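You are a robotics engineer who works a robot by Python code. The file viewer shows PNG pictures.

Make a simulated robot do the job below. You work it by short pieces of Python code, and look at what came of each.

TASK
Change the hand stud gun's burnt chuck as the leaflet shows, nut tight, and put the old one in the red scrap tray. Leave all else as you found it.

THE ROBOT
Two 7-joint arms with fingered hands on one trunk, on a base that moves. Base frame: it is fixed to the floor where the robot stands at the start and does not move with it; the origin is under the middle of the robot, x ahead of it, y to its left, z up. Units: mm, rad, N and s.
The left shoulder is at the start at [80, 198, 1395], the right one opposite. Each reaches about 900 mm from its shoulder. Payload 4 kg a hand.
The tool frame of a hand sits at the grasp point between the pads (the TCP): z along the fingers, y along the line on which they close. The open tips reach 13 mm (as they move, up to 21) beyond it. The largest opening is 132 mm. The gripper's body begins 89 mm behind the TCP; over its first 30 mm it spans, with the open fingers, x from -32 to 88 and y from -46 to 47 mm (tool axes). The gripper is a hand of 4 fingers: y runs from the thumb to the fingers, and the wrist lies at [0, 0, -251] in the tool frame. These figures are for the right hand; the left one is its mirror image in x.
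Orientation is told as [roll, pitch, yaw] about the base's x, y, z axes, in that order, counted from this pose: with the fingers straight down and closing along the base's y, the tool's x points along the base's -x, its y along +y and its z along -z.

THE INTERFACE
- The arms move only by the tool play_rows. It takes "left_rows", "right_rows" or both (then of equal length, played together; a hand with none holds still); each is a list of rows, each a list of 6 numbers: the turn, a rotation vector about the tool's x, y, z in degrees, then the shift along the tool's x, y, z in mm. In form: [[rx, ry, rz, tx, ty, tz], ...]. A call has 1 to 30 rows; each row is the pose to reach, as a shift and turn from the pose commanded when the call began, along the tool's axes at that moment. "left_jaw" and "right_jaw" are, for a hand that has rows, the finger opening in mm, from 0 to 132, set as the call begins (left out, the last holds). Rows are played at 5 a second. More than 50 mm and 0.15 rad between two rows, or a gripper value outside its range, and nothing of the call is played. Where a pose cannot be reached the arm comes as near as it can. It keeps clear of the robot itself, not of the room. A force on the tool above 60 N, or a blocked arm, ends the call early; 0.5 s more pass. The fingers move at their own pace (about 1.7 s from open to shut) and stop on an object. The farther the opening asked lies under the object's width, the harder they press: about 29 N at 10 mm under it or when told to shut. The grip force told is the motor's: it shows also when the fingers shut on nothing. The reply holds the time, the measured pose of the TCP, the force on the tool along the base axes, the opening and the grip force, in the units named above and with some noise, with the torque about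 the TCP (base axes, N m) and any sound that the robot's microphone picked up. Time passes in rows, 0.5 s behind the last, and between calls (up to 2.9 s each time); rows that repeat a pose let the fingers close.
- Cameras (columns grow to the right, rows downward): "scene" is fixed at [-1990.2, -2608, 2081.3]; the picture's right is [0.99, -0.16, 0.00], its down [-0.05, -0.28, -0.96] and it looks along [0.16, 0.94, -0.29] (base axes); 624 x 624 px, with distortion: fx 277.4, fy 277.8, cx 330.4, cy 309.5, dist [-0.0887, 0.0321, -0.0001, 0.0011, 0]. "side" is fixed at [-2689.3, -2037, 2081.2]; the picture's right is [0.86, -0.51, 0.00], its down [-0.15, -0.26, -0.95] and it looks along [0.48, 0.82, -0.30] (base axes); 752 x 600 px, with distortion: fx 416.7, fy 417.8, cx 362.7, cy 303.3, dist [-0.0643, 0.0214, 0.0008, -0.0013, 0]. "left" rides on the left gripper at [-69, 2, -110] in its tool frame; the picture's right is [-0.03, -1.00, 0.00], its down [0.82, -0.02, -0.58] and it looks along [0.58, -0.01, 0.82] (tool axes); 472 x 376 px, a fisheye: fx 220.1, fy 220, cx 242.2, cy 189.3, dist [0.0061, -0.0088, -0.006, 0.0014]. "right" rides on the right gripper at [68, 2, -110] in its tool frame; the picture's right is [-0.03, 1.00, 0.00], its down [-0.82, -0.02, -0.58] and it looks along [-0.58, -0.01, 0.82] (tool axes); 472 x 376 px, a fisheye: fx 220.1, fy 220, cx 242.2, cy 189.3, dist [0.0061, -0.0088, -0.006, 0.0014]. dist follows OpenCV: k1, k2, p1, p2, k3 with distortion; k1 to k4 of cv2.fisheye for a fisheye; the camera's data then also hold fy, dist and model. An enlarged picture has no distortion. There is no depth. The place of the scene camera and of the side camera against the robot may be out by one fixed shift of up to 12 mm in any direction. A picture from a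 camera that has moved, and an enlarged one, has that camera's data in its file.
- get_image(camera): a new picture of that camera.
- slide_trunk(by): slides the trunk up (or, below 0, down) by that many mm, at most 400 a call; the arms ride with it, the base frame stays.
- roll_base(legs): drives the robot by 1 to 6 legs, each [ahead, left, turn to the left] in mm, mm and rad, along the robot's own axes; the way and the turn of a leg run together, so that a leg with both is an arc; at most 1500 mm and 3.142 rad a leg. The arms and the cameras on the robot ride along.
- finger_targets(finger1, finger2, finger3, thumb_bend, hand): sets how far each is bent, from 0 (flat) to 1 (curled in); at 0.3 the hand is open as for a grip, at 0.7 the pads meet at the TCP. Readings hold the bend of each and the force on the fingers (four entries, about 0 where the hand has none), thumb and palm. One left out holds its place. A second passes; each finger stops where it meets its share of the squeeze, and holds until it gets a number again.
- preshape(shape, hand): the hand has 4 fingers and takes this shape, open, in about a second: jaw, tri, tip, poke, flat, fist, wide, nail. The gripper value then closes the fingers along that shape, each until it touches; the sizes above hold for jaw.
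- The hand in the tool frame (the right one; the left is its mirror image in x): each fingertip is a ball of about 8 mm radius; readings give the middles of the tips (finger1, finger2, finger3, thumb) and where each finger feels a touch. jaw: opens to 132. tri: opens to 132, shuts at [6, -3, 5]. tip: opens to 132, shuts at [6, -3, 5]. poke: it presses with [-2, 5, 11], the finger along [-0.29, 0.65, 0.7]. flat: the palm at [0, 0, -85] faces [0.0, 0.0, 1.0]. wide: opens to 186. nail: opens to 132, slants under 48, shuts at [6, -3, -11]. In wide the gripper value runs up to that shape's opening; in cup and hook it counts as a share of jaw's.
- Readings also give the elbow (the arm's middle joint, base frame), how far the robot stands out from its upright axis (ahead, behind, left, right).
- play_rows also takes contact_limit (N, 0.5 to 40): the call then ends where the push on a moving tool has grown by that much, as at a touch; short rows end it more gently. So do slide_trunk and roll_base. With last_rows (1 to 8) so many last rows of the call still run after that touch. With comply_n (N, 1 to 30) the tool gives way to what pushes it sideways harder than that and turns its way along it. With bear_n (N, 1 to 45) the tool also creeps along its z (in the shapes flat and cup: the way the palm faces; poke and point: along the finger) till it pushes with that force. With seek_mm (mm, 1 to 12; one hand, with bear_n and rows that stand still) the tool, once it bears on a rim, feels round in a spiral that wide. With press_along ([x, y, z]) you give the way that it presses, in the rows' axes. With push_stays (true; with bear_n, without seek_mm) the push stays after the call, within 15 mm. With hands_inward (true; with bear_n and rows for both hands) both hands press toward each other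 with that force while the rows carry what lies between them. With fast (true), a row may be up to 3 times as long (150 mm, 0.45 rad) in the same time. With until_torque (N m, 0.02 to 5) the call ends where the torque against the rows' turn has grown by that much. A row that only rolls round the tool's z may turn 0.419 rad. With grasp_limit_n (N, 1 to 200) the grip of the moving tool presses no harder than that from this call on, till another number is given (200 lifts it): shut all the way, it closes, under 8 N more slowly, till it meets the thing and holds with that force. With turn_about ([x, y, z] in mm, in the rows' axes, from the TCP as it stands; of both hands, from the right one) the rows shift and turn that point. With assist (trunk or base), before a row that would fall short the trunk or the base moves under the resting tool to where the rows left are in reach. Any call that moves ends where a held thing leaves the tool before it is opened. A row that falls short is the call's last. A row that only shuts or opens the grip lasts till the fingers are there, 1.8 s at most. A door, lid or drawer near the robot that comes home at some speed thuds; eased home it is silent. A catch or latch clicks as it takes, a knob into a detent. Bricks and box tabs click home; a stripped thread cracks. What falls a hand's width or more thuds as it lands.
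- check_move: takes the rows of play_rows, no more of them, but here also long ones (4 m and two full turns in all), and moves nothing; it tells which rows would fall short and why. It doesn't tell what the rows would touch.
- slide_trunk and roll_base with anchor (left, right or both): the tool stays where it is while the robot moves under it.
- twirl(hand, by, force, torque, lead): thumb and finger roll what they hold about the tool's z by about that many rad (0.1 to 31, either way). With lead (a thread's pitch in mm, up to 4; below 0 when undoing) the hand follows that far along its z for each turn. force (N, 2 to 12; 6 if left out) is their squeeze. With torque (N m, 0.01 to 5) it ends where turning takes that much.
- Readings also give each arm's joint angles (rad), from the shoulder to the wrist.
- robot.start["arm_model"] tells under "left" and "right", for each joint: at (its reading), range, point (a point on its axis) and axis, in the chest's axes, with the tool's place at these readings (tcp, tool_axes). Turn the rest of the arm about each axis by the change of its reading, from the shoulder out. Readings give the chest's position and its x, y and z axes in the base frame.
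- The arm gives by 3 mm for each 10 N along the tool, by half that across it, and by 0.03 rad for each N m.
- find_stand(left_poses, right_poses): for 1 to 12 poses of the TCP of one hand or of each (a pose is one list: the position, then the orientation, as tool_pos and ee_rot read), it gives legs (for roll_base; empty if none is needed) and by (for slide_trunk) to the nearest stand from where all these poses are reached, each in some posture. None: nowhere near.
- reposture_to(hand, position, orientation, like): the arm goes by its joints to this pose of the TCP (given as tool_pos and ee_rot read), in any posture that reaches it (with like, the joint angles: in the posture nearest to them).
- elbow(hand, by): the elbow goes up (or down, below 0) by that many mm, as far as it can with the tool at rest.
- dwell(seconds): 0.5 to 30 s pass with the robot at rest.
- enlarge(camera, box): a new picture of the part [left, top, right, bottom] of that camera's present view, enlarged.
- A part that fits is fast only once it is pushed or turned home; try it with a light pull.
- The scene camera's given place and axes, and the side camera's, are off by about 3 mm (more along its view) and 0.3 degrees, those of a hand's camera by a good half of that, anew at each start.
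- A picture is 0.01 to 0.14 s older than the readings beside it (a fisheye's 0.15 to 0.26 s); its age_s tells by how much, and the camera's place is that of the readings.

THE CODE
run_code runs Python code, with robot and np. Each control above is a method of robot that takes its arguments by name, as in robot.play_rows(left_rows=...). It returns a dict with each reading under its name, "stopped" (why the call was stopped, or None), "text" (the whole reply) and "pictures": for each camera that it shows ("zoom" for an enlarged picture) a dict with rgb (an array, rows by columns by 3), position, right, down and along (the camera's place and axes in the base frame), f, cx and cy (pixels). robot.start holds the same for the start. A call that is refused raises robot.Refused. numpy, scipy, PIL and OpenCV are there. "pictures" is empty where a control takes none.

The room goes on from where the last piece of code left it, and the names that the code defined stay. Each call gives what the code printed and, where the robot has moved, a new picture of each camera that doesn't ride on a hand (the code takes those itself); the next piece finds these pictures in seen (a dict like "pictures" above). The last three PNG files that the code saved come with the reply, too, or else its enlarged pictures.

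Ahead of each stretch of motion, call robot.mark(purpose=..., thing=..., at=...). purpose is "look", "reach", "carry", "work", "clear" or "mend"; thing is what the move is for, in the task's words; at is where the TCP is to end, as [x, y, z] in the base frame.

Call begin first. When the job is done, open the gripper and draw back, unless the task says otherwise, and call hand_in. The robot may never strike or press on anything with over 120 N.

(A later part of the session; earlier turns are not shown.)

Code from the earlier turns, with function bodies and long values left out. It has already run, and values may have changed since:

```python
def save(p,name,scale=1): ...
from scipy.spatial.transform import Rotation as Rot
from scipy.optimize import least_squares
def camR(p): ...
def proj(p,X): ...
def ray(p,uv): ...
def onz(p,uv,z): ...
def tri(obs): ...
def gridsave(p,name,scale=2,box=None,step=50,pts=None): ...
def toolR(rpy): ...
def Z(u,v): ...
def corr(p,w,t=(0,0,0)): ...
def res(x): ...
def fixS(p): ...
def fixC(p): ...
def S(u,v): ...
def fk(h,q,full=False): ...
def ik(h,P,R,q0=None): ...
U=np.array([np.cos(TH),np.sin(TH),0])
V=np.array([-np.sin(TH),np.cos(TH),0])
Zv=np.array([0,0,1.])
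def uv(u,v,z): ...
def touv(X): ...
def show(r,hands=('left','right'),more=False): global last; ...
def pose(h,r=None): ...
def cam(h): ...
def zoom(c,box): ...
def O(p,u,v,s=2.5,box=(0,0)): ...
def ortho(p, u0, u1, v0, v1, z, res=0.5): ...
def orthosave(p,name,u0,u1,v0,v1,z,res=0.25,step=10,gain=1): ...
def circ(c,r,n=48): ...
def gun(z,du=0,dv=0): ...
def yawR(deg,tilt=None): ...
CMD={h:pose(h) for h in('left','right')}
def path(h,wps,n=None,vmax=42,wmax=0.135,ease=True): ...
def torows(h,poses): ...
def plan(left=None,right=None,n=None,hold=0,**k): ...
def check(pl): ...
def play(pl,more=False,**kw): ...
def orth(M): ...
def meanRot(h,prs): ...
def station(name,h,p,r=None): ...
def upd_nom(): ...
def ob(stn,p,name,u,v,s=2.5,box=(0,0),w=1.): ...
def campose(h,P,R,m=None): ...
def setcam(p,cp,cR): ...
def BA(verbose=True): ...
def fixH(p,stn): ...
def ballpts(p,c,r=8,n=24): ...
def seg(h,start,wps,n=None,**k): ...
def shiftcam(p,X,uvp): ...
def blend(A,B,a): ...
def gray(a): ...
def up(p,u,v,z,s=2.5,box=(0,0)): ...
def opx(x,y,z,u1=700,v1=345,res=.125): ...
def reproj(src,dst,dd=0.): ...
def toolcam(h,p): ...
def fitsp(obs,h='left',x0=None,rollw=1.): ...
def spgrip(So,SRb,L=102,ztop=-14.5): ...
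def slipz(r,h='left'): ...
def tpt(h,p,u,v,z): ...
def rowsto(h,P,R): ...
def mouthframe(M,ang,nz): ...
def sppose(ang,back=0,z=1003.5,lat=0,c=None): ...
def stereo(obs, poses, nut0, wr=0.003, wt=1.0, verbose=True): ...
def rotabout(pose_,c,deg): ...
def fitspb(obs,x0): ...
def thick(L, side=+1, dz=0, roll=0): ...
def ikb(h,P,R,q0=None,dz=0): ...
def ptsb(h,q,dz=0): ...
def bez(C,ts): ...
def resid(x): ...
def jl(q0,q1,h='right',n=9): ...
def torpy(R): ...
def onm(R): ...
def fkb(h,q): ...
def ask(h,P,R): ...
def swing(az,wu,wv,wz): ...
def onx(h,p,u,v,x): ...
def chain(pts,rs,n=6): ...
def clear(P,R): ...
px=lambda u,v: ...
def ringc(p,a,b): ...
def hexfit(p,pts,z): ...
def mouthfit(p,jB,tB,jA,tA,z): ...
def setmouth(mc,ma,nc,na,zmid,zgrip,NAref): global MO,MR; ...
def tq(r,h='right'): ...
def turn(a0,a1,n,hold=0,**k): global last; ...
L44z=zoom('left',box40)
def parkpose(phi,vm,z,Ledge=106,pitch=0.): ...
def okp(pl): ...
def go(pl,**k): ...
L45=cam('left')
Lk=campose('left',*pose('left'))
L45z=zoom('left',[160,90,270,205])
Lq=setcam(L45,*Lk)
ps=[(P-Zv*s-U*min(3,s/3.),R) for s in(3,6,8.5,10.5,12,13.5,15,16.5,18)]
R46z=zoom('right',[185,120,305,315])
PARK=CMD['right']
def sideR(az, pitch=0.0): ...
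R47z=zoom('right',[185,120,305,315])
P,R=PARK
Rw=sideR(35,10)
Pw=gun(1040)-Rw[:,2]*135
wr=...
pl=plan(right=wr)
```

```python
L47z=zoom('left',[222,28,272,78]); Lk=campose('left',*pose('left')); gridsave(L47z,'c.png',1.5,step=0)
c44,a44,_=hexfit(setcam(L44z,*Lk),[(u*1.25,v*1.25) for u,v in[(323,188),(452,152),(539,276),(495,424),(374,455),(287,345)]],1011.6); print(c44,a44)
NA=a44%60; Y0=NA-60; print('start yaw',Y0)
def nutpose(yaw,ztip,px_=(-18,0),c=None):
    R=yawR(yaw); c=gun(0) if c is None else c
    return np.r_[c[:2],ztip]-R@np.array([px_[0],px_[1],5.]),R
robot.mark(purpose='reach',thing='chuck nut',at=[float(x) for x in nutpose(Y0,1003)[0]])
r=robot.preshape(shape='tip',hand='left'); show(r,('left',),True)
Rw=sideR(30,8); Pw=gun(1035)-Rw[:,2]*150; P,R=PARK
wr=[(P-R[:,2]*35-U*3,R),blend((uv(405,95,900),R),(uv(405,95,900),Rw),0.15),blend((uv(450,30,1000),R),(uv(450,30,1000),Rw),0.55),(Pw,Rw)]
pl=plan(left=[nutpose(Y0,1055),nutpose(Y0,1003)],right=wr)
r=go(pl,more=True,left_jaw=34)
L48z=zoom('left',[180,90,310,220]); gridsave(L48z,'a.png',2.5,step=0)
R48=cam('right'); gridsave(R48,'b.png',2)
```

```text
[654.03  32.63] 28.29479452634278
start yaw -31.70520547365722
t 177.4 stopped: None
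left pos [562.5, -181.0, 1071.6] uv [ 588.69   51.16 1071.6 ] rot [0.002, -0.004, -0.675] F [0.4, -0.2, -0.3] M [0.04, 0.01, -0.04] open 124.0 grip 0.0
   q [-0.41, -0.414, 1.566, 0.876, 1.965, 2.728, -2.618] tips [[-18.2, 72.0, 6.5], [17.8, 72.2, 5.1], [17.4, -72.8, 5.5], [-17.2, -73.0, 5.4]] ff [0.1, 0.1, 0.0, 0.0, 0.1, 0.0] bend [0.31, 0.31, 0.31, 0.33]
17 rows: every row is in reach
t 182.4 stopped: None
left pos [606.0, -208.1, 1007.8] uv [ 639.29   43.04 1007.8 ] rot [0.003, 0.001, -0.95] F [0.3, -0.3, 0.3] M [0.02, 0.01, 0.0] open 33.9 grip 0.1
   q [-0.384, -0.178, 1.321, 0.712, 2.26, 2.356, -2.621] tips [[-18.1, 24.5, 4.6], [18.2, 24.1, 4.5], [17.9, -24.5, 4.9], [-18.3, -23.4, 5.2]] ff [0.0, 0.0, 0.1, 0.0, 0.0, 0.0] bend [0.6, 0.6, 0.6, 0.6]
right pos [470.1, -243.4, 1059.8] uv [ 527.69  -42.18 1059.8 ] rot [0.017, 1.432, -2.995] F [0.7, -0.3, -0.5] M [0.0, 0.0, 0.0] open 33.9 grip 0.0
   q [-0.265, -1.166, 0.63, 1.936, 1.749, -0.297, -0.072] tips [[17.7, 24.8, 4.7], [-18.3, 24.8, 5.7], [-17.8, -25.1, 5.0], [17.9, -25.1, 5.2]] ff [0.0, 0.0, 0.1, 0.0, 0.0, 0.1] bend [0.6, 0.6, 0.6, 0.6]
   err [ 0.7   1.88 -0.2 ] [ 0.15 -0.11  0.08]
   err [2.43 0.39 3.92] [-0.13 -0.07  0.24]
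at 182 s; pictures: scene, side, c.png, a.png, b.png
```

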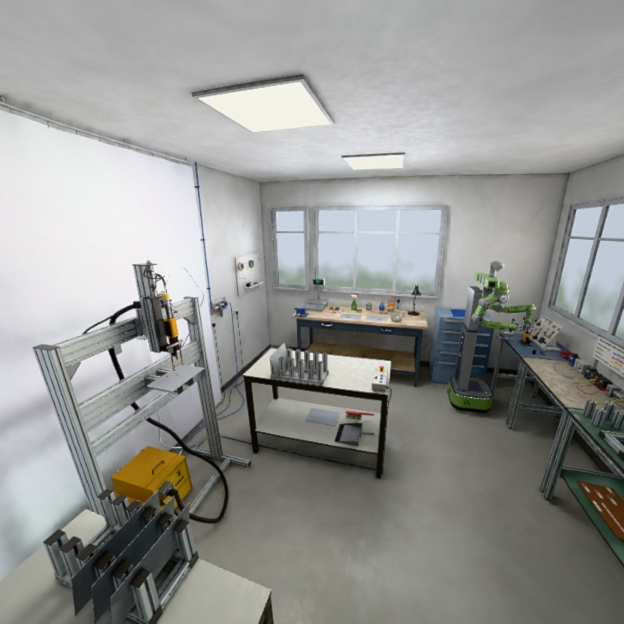

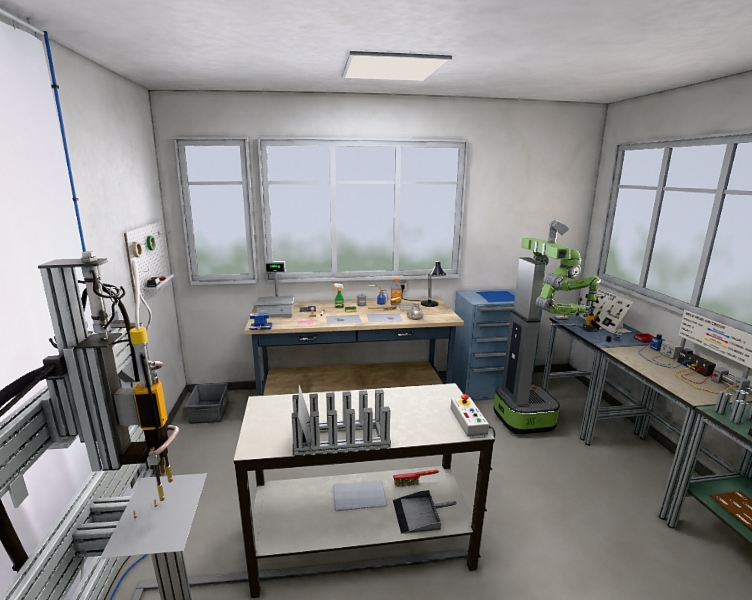

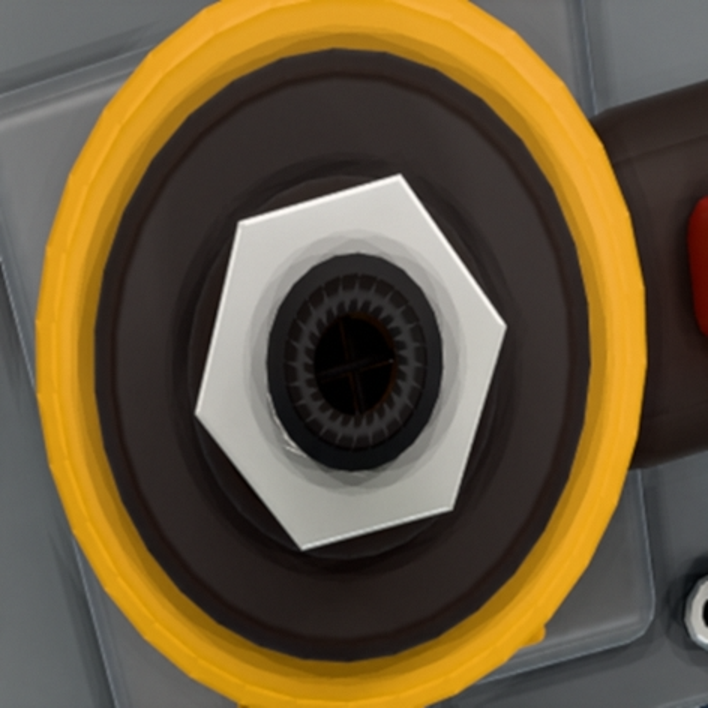

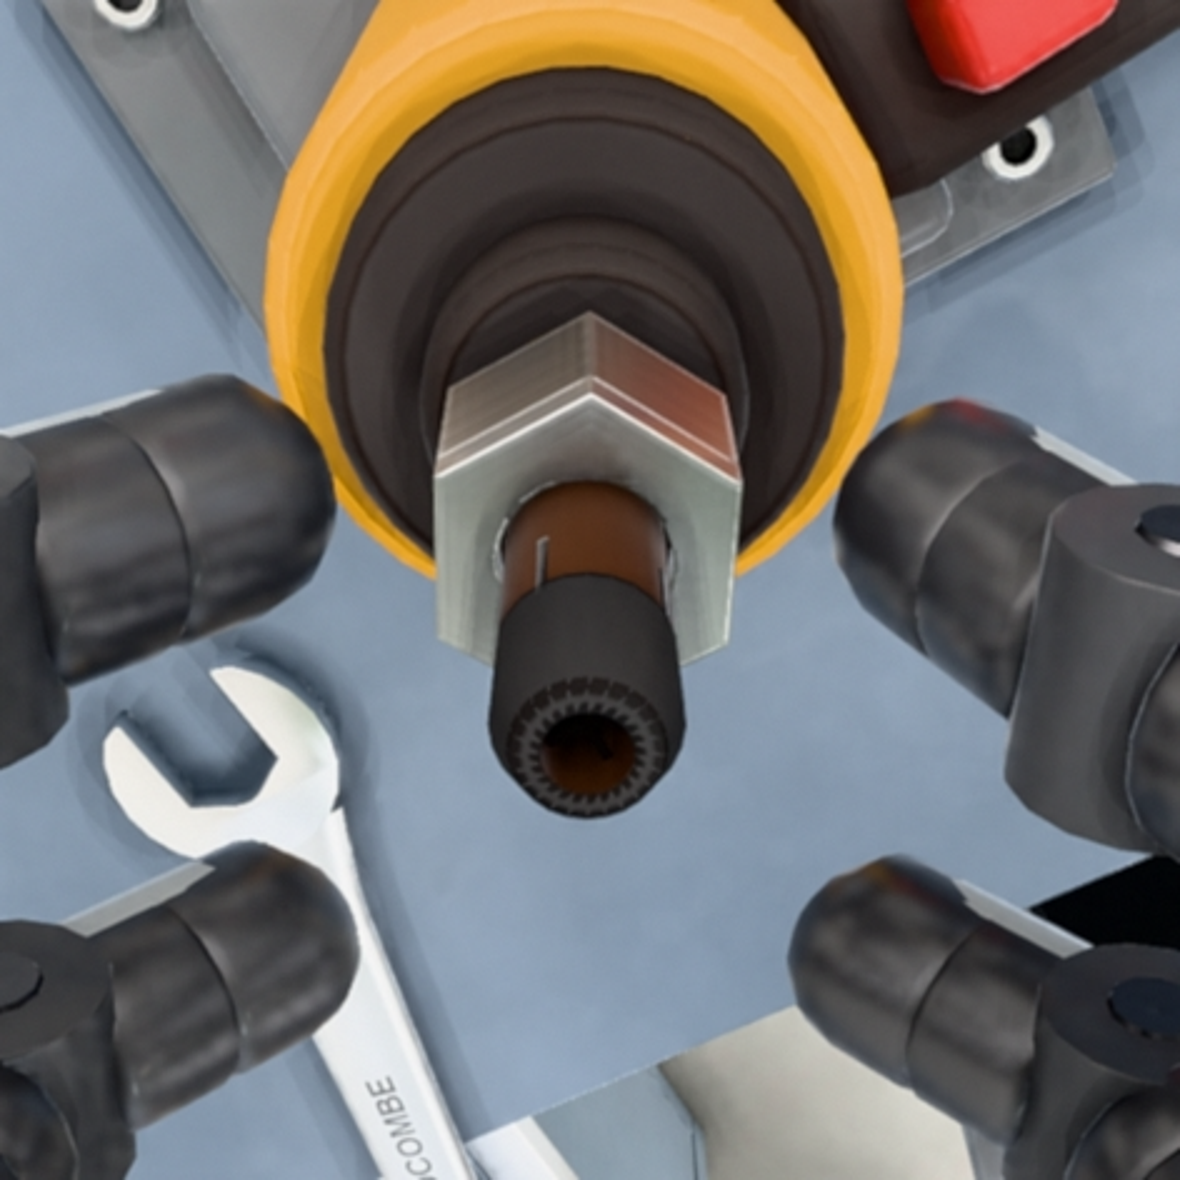

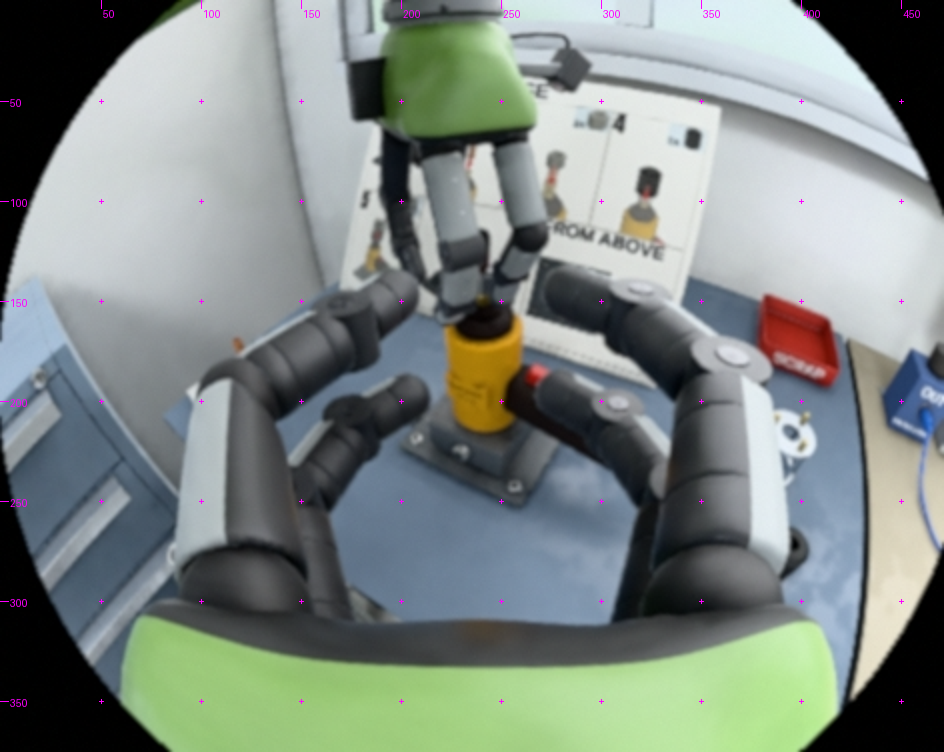

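```python
def nutfit(p,obs,h='left',Rn=10.95,H=15.8,tilt=False):
    q=toolcam(h,p)
    def pt(x,n):
        a=np.radians(int(n[1:])+x[3]); v=np.array([-Rn*np.cos(a),Rn*np.sin(a),0 if n[0]=='T' else H])
        if tilt: v=Rot.from_rotvec([x[4],x[5],0]).apply(v)
        return x[:3]+v
    s=least_squares(lambda x: np.concatenate([proj(q,pt(x,n))[0]-px(u,v) for n,u,v in obs]),[-18,0,-3,0]+([0,0] if tilt else []))
    print('nut top centre',s.x[:3],'angle',round(s.x[3],2),'tilt',np.degrees(s.x[4:]),'rms',np.sqrt(np.mean(s.fun**2)).round(2)); return s.x
nx=nutfit(L48z,[('T0',591,391),('T60',437,476),('T120',439,638),('T240',727,644),('T300',740,483),('B0',590,312),('B60',447,389),('B300',725,394)])
P,R=pose('left'); print(touv(P+R@nx[:3]))
print([l for l in r['text'].split('\n') if 'allow' in l])
rows=[[0,0,-24*(i+1),0,0,0] for i in range(13)]
def aboutposes(h,p,degs,dz=None):
    P0,R0=CMD[h]; c=P0+R0@np.array(p); return [(rotabout((P0,R0),c,d)[0]+Zv*(0 if dz is None else dz[i]),rotabout((P0,R0),c,d)[1]) for i,d in enumerate(degs)]
okp({'left':aboutposes('left',[-18,0,0],np.arange(20,341,20))})
```

```text
nut top centre [-18.48  -0.36  -3.05] angle 0.3 tilt [] rms 0.49
[ 654.84   33.03 1010.83]
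["left joints allow a turn about the tool's z of: [0.524, -5.934]", "right joints allow a turn about the tool's z of: [2.967, -3.316]"]
17 rows: left hand would fall short: row 10, 11, 12, 13, 14, 15, 16, 17 (row 10: joint 4, 7 at its end (1 is at the shoulder); short by 4.0 mm and 2.164 rad; another posture of the arm reaches the last pose; with assist the robot looks for a place from which the rows are in reach)
at 182 s; pictures: scene, side
```

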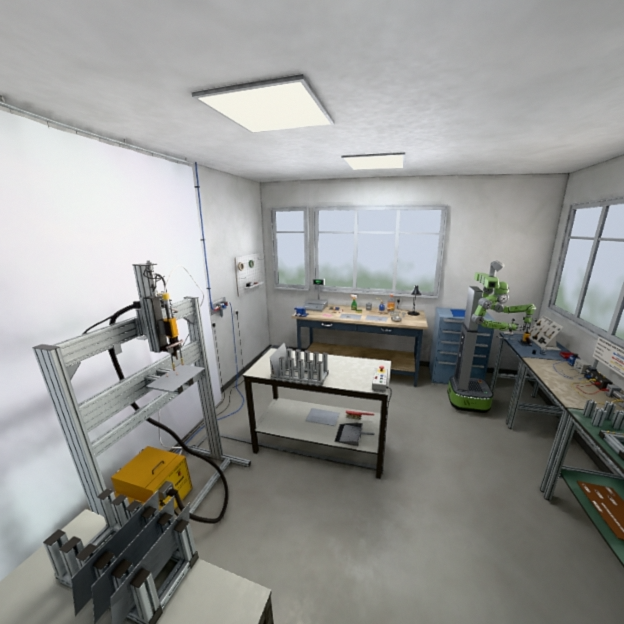

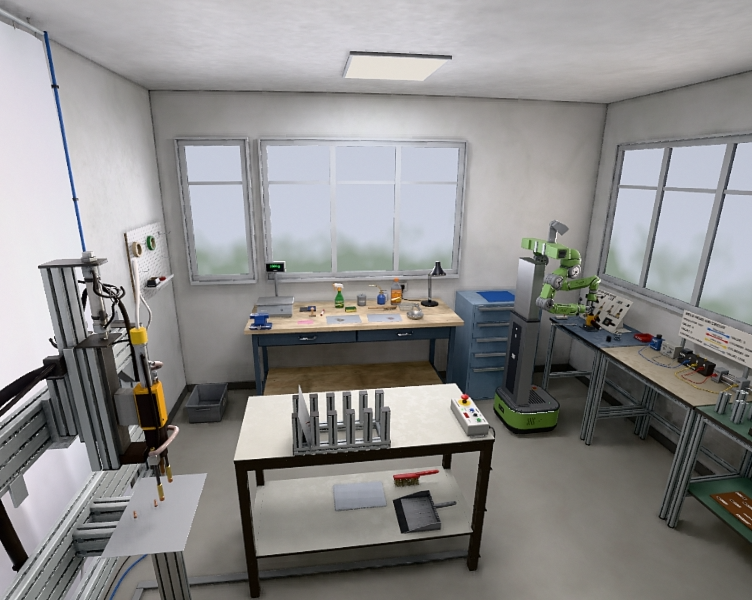

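```python
PN=np.array([-18.3,-0.3,0.])
def rollrows(degs,dz=None,p=None):
    p=PN if p is None else p
    return [[0.,0.,-float(d)]+[float(x) for x in p-Rot.from_euler('z',-np.radians(d)).apply(p)+np.array([0,0,0 if dz is None else -dz[i]])] for i,d in enumerate(degs)]
def prof(total,vmax=23.5):
    n=int(np.ceil(abs(total)/vmax))+2; x=np.arange(1,n+1)/n; a=2./n; vm=1/(1-a)
    return total*np.where(x<a,vm*x*x/(2*a),np.where(x>1-a,1-vm*(1-x)**2/(2*a),vm*(x-a/2)))
print(robot.check_move(left_rows=rollrows(prof(300)))['text'].split('\n')[0])
def roll(total,rise=0.,h='left',pre=0,post=0,**k):
    d=prof(total); dz=rise*d/total
    d=np.r_[np.zeros(pre),d,np.full(post,total)]; dz=np.r_[np.zeros(pre),dz,np.full(post,rise)]
    end=aboutposes(h,PN,[total],[rise])[0]
    try: r=robot.play_rows(**{h+'_rows':[[0.,0.,-float(a),0.,0.,-float(z)] for a,z in zip(d,dz)]},turn_about=[float(x) for x in PN],**k)
    except robot.Refused as e:
        print('refused:',e); r=robot.play_rows(**{h+'_rows':rollrows(d,dz)},fast=True,**k)
    show(r,(h,),True)
    CMD[h]=pose(h,r) if r['stopped'] or 'short' in r['text'] else end
    P,R=pose(h,r); print('   err',touv(P-end[0]),np.degrees(Rot.from_matrix(R@end[1].T).as_rotvec()))
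    return r
robot.mark(purpose='work',thing='unscrew the chuck nut',at=[float(x) for x in CMD['left'][0]])
NUT0=CMD['left']
r=play({'left':[CMD['left']]},more=True,left_jaw=10,grasp_limit_n=14)
L49z=zoom('left',[180,90,310,220]); gridsave(L49z,'a.png',2,step=0)
```

```text
every row is in reach
t 183.5 stopped: None
left pos [606.1, -208.0, 1007.4] uv [ 639.34   43.17 1007.4 ] rot [0.003, 0.003, -0.95] F [-1.1, -0.1, -0.3] M [-0.01, 0.02, 0.02] open 17.1 grip 14.3
   q [-0.384, -0.178, 1.321, 0.712, 2.26, 2.356, -2.621] tips [[-17.6, 15.4, 4.3], [17.8, 6.7, -0.7], [18.2, -5.6, 0.9], [-17.5, -15.7, 4.9]] ff [11.5, 0.0, 0.1, 0.0, 11.5, 0.1] bend [0.66, 0.72, 0.72, 0.65]
  | left_touch: [[-17.8, 9.6, 4.2], -, -, [-17.4, -8.5, 2.8]]
   err [ 0.76  2.01 -0.6 ] [ 0.24 -0.04  0.08]
at 184 s; pictures: scene, side, a.png
```

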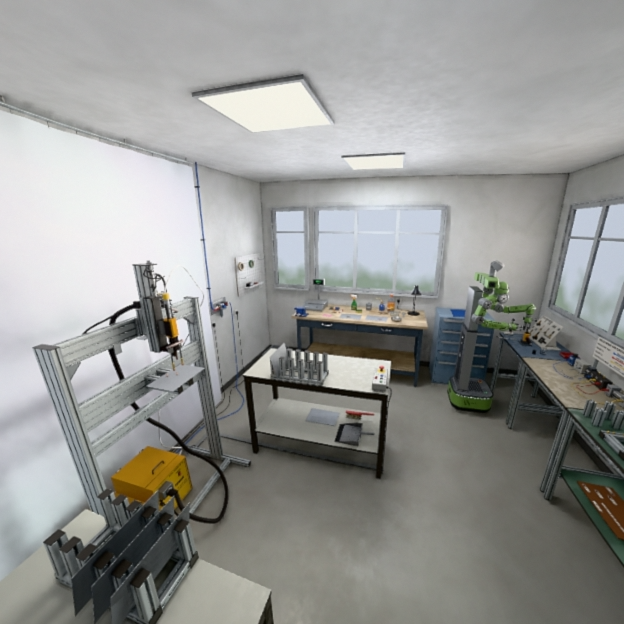

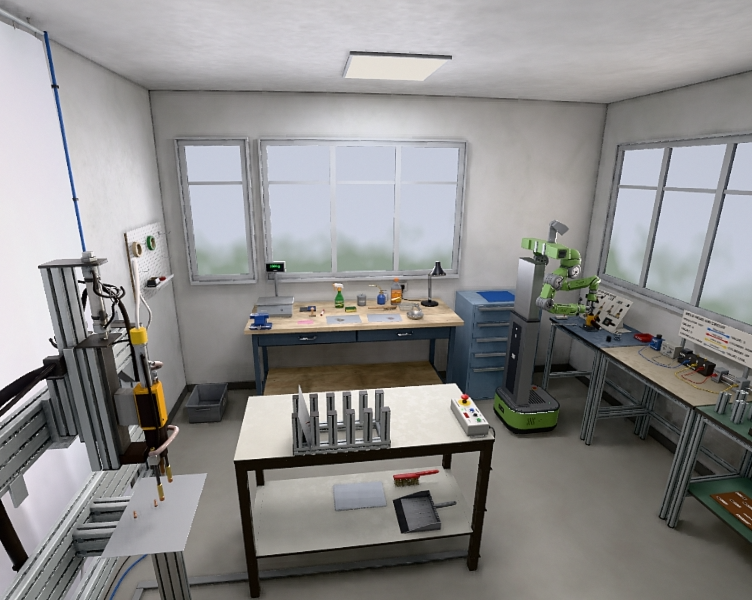

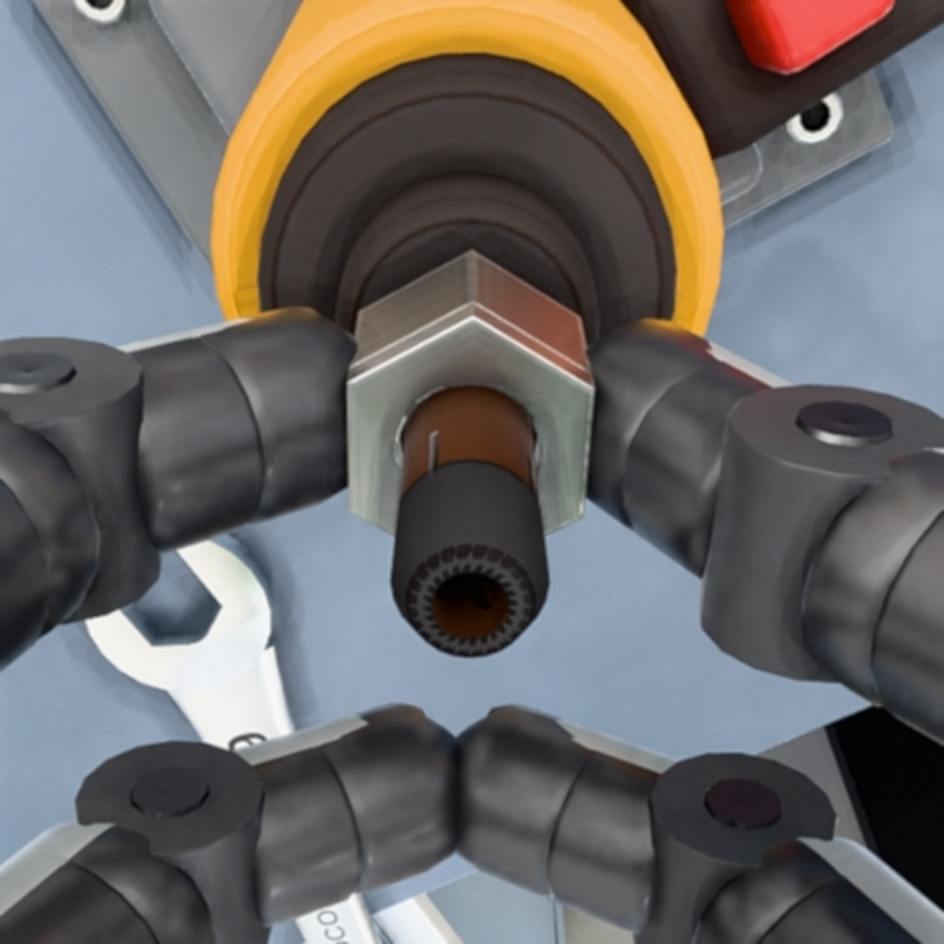

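```python
r=roll(300,1.1,post=1)
L50z=zoom('left',[180,90,310,220]); gridsave(L50z,'a.png',2.5,step=0)
R50z=zoom('right',[215,115,265,165]); gridsave(R50z,'b.png',1.5,step=0)
```

```text
refused: row 2 steps farther than a row can; nothing moved
t 187.0 stopped: None
left pos [623.6, -206.8, 1008.2] uv [ 655.01   51.06 1008.2 ] rot [-0.003, 0.003, -1.995] F [0.6, 2.0, -1.4] M [0.04, 0.03, -0.02] open 15.7 grip 13.6
   q [-0.354, 0.161, 0.59, 1.312, 1.827, 2.878, 2.152] tips [[-17.5, 14.3, 3.9], [17.9, 4.7, 0.7], [18.2, -5.6, 0.9], [-17.5, -15.7, 4.9]] ff [11.5, 0.1, 0.1, 0.0, 12.6, 0.1] bend [0.67, 0.72, 0.72, 0.65]
  | left_touch: [[-17.9, 8.8, 4.4], -, -, [-18.2, -10.4, 4.9]]
   err [ 0.17  1.49 -0.9 ] [0.23 0.09 0.2 ]
at 187 s; pictures: scene, side, a.png, b.png
```

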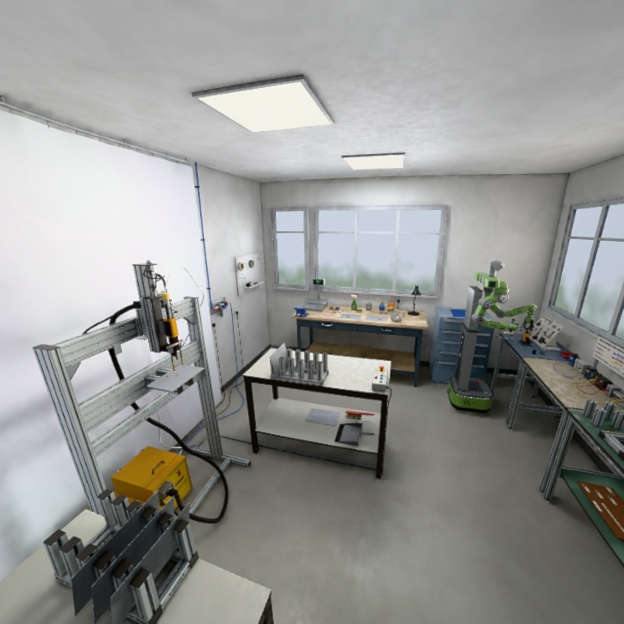

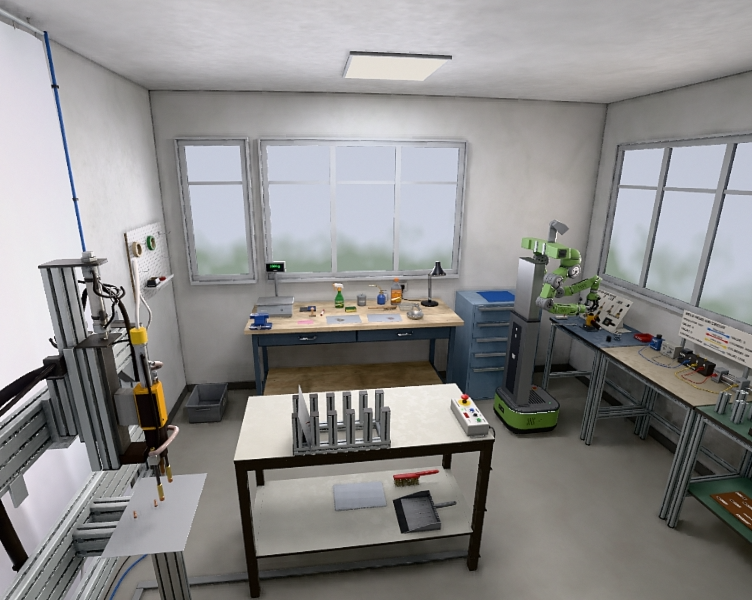

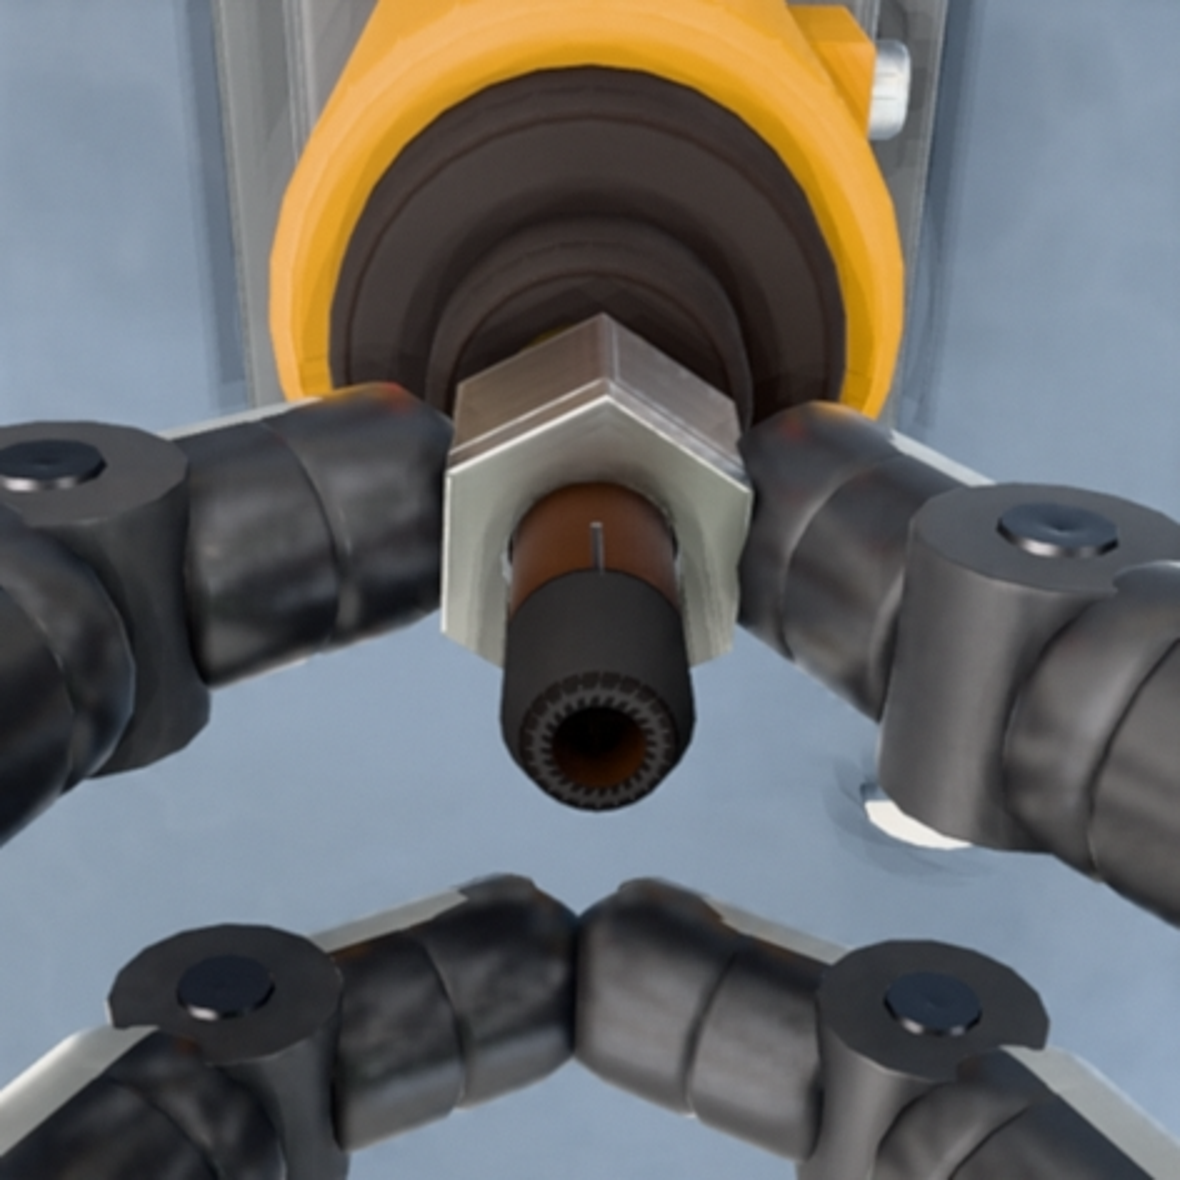

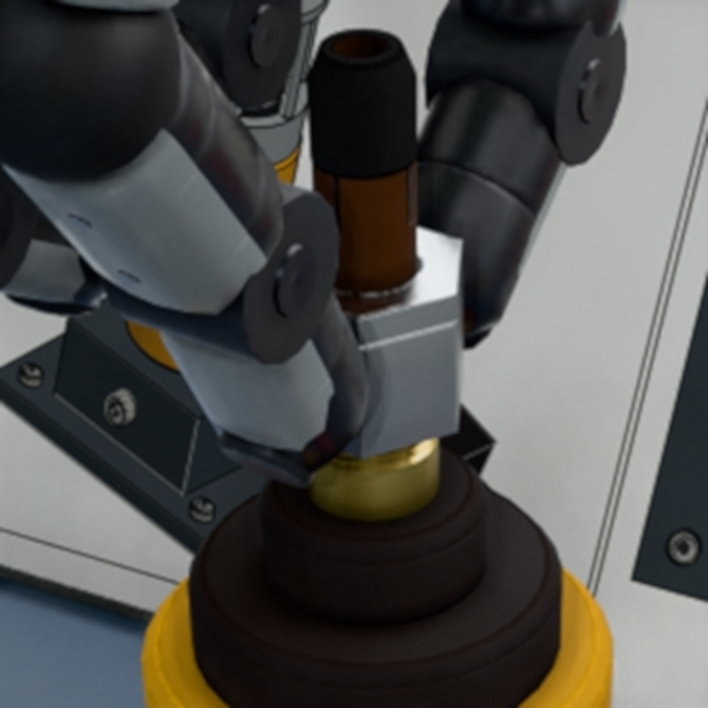

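```python
nx=nutfit(L50z,[('T0',607,393),('T60',446,474),('T120',442,631),('T300',752,489),('B0',604,313),('B60',459,384),('B300',737,402)])
def roll(total,rise=0.,h='left',pre=0,post=0,**k):
    d=prof(total); dz=rise*d/total
    d=np.r_[np.zeros(pre),d,np.full(post,total)]; dz=np.r_[np.zeros(pre),dz,np.full(post,rise)]
    end=aboutposes(h,PN,[total],[rise])[0]
    r=robot.play_rows(**{h+'_rows':rollrows(d,dz)},fast=True,**k)
    show(r,(h,),True)
    CMD[h]=pose(h,r) if r['stopped'] or 'short' in r['text'] else end
    P,R=pose(h,r); print('   err',touv(P-end[0]),np.degrees(Rot.from_matrix(R@end[1].T).as_rotvec()))
    return r
r=roll(-302,0.3,pre=2,left_jaw=30)
L51z=zoom('left',[180,90,310,220]); gridsave(L51z,'a.png',2.5,step=0)
```

```text
nut top centre [-18.55  -0.88  -3.34] angle -1.95 tilt [] rms 0.48
t 191.6 stopped: None
left pos [604.4, -207.5, 1009.9] uv [ 637.58   42.97 1009.9 ] rot [-0.001, 0.001, -0.987] F [0.1, 0.2, -0.4] M [0.01, -0.04, -0.02] open 31.1 grip 0.1
   q [-0.382, -0.22, 1.489, 0.499, 2.36, 2.21, -2.564] tips [[-18.8, 22.7, 5.9], [18.1, 22.2, 4.7], [17.4, -23.3, 5.5], [-19.5, -22.7, 5.7]] ff [0.0, 0.0, 0.0, 0.0, 0.0, 0.0] bend [0.61, 0.61, 0.61, 0.6]
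   err [-1.36  1.28  0.5 ] [ 0.02  0.08 -0.04]
at 192 s; pictures: scene, side, a.png
```

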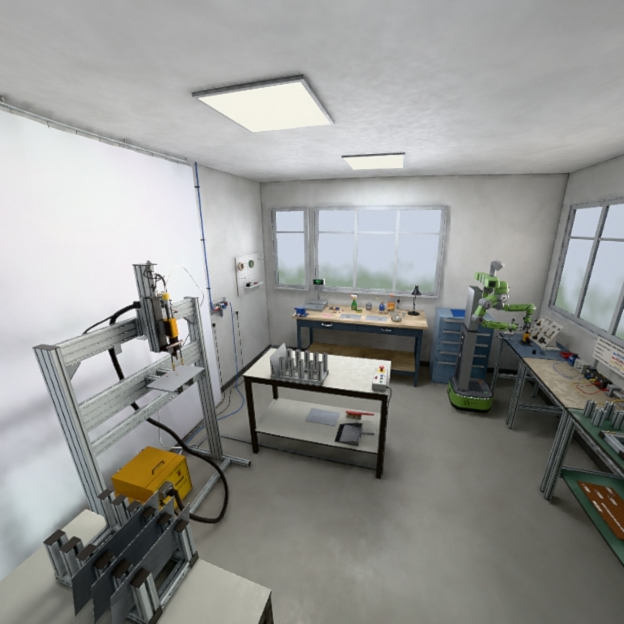

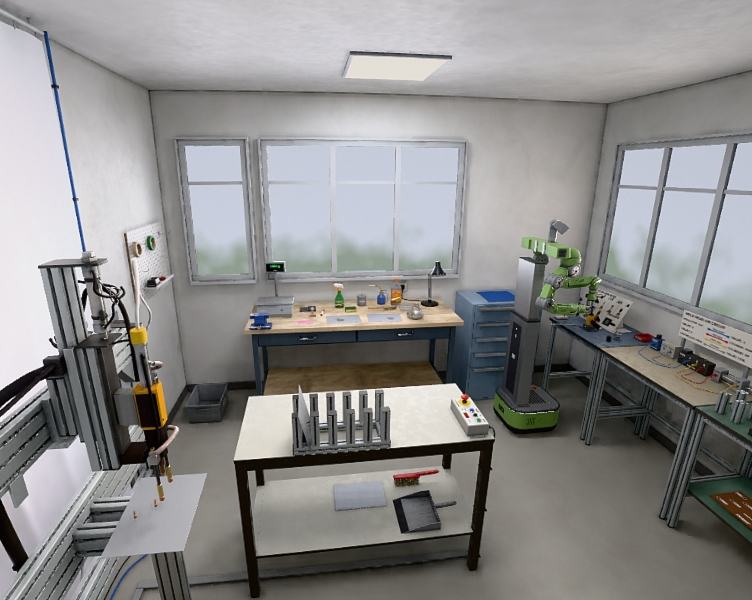

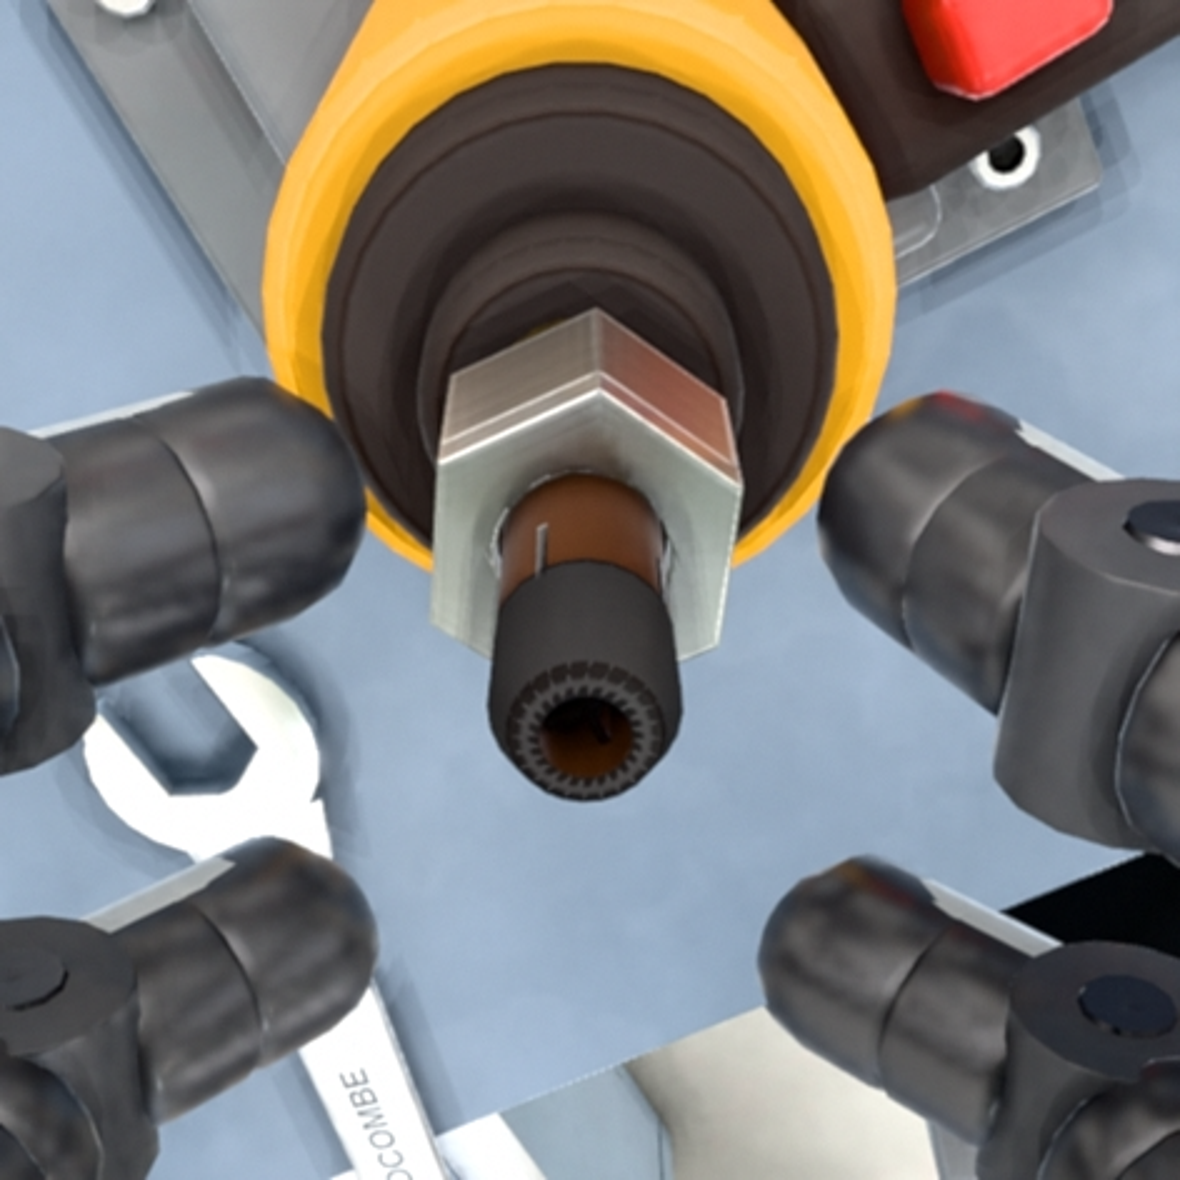

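```python
r=roll(300,3.0,pre=3,post=2,left_jaw=10)
print([l for l in r['text'].split('\n') if 'mean' in l or 'sound' in l])
L52z=zoom('left',[180,90,310,220]); gridsave(L52z,'a.png',2,step=0)
R52z=zoom('right',[215,115,265,165]); gridsave(R52z,'b.png',1.5,step=0)
```

```text
t 196.2 stopped: None
left pos [623.8, -207.3, 1011.9] uv [ 655.39   50.67 1011.9 ] rot [-0.003, 0.005, -2.031] F [-0.3, 2.2, -2.2] M [0.1, -0.03, -0.07] open 12.4 grip 6.9
   q [-0.354, 0.168, 0.581, 1.311, 1.827, 2.878, 2.117] tips [[-19.1, 14.5, 4.9], [18.5, 7.4, 2.6], [18.6, -5.4, 2.6], [-18.5, -15.5, 6.2]] ff [6.8, 0.0, 0.0, 0.0, 7.9, 0.0] bend [0.66, 0.71, 0.72, 0.66]
  | left_touch: [[-17.8, 8.8, 5.2], -, -, [-18.1, -9.3, 4.8]]
   err [-0.09  1.14 -0.5 ] [0.33 0.03 0.14]
['left_mean force: [0.42, 2.31, -2.5]', 'right_mean force: [-0.28, -0.24, -0.15]']
at 196 s; pictures: scene, side, a.png, b.png
```

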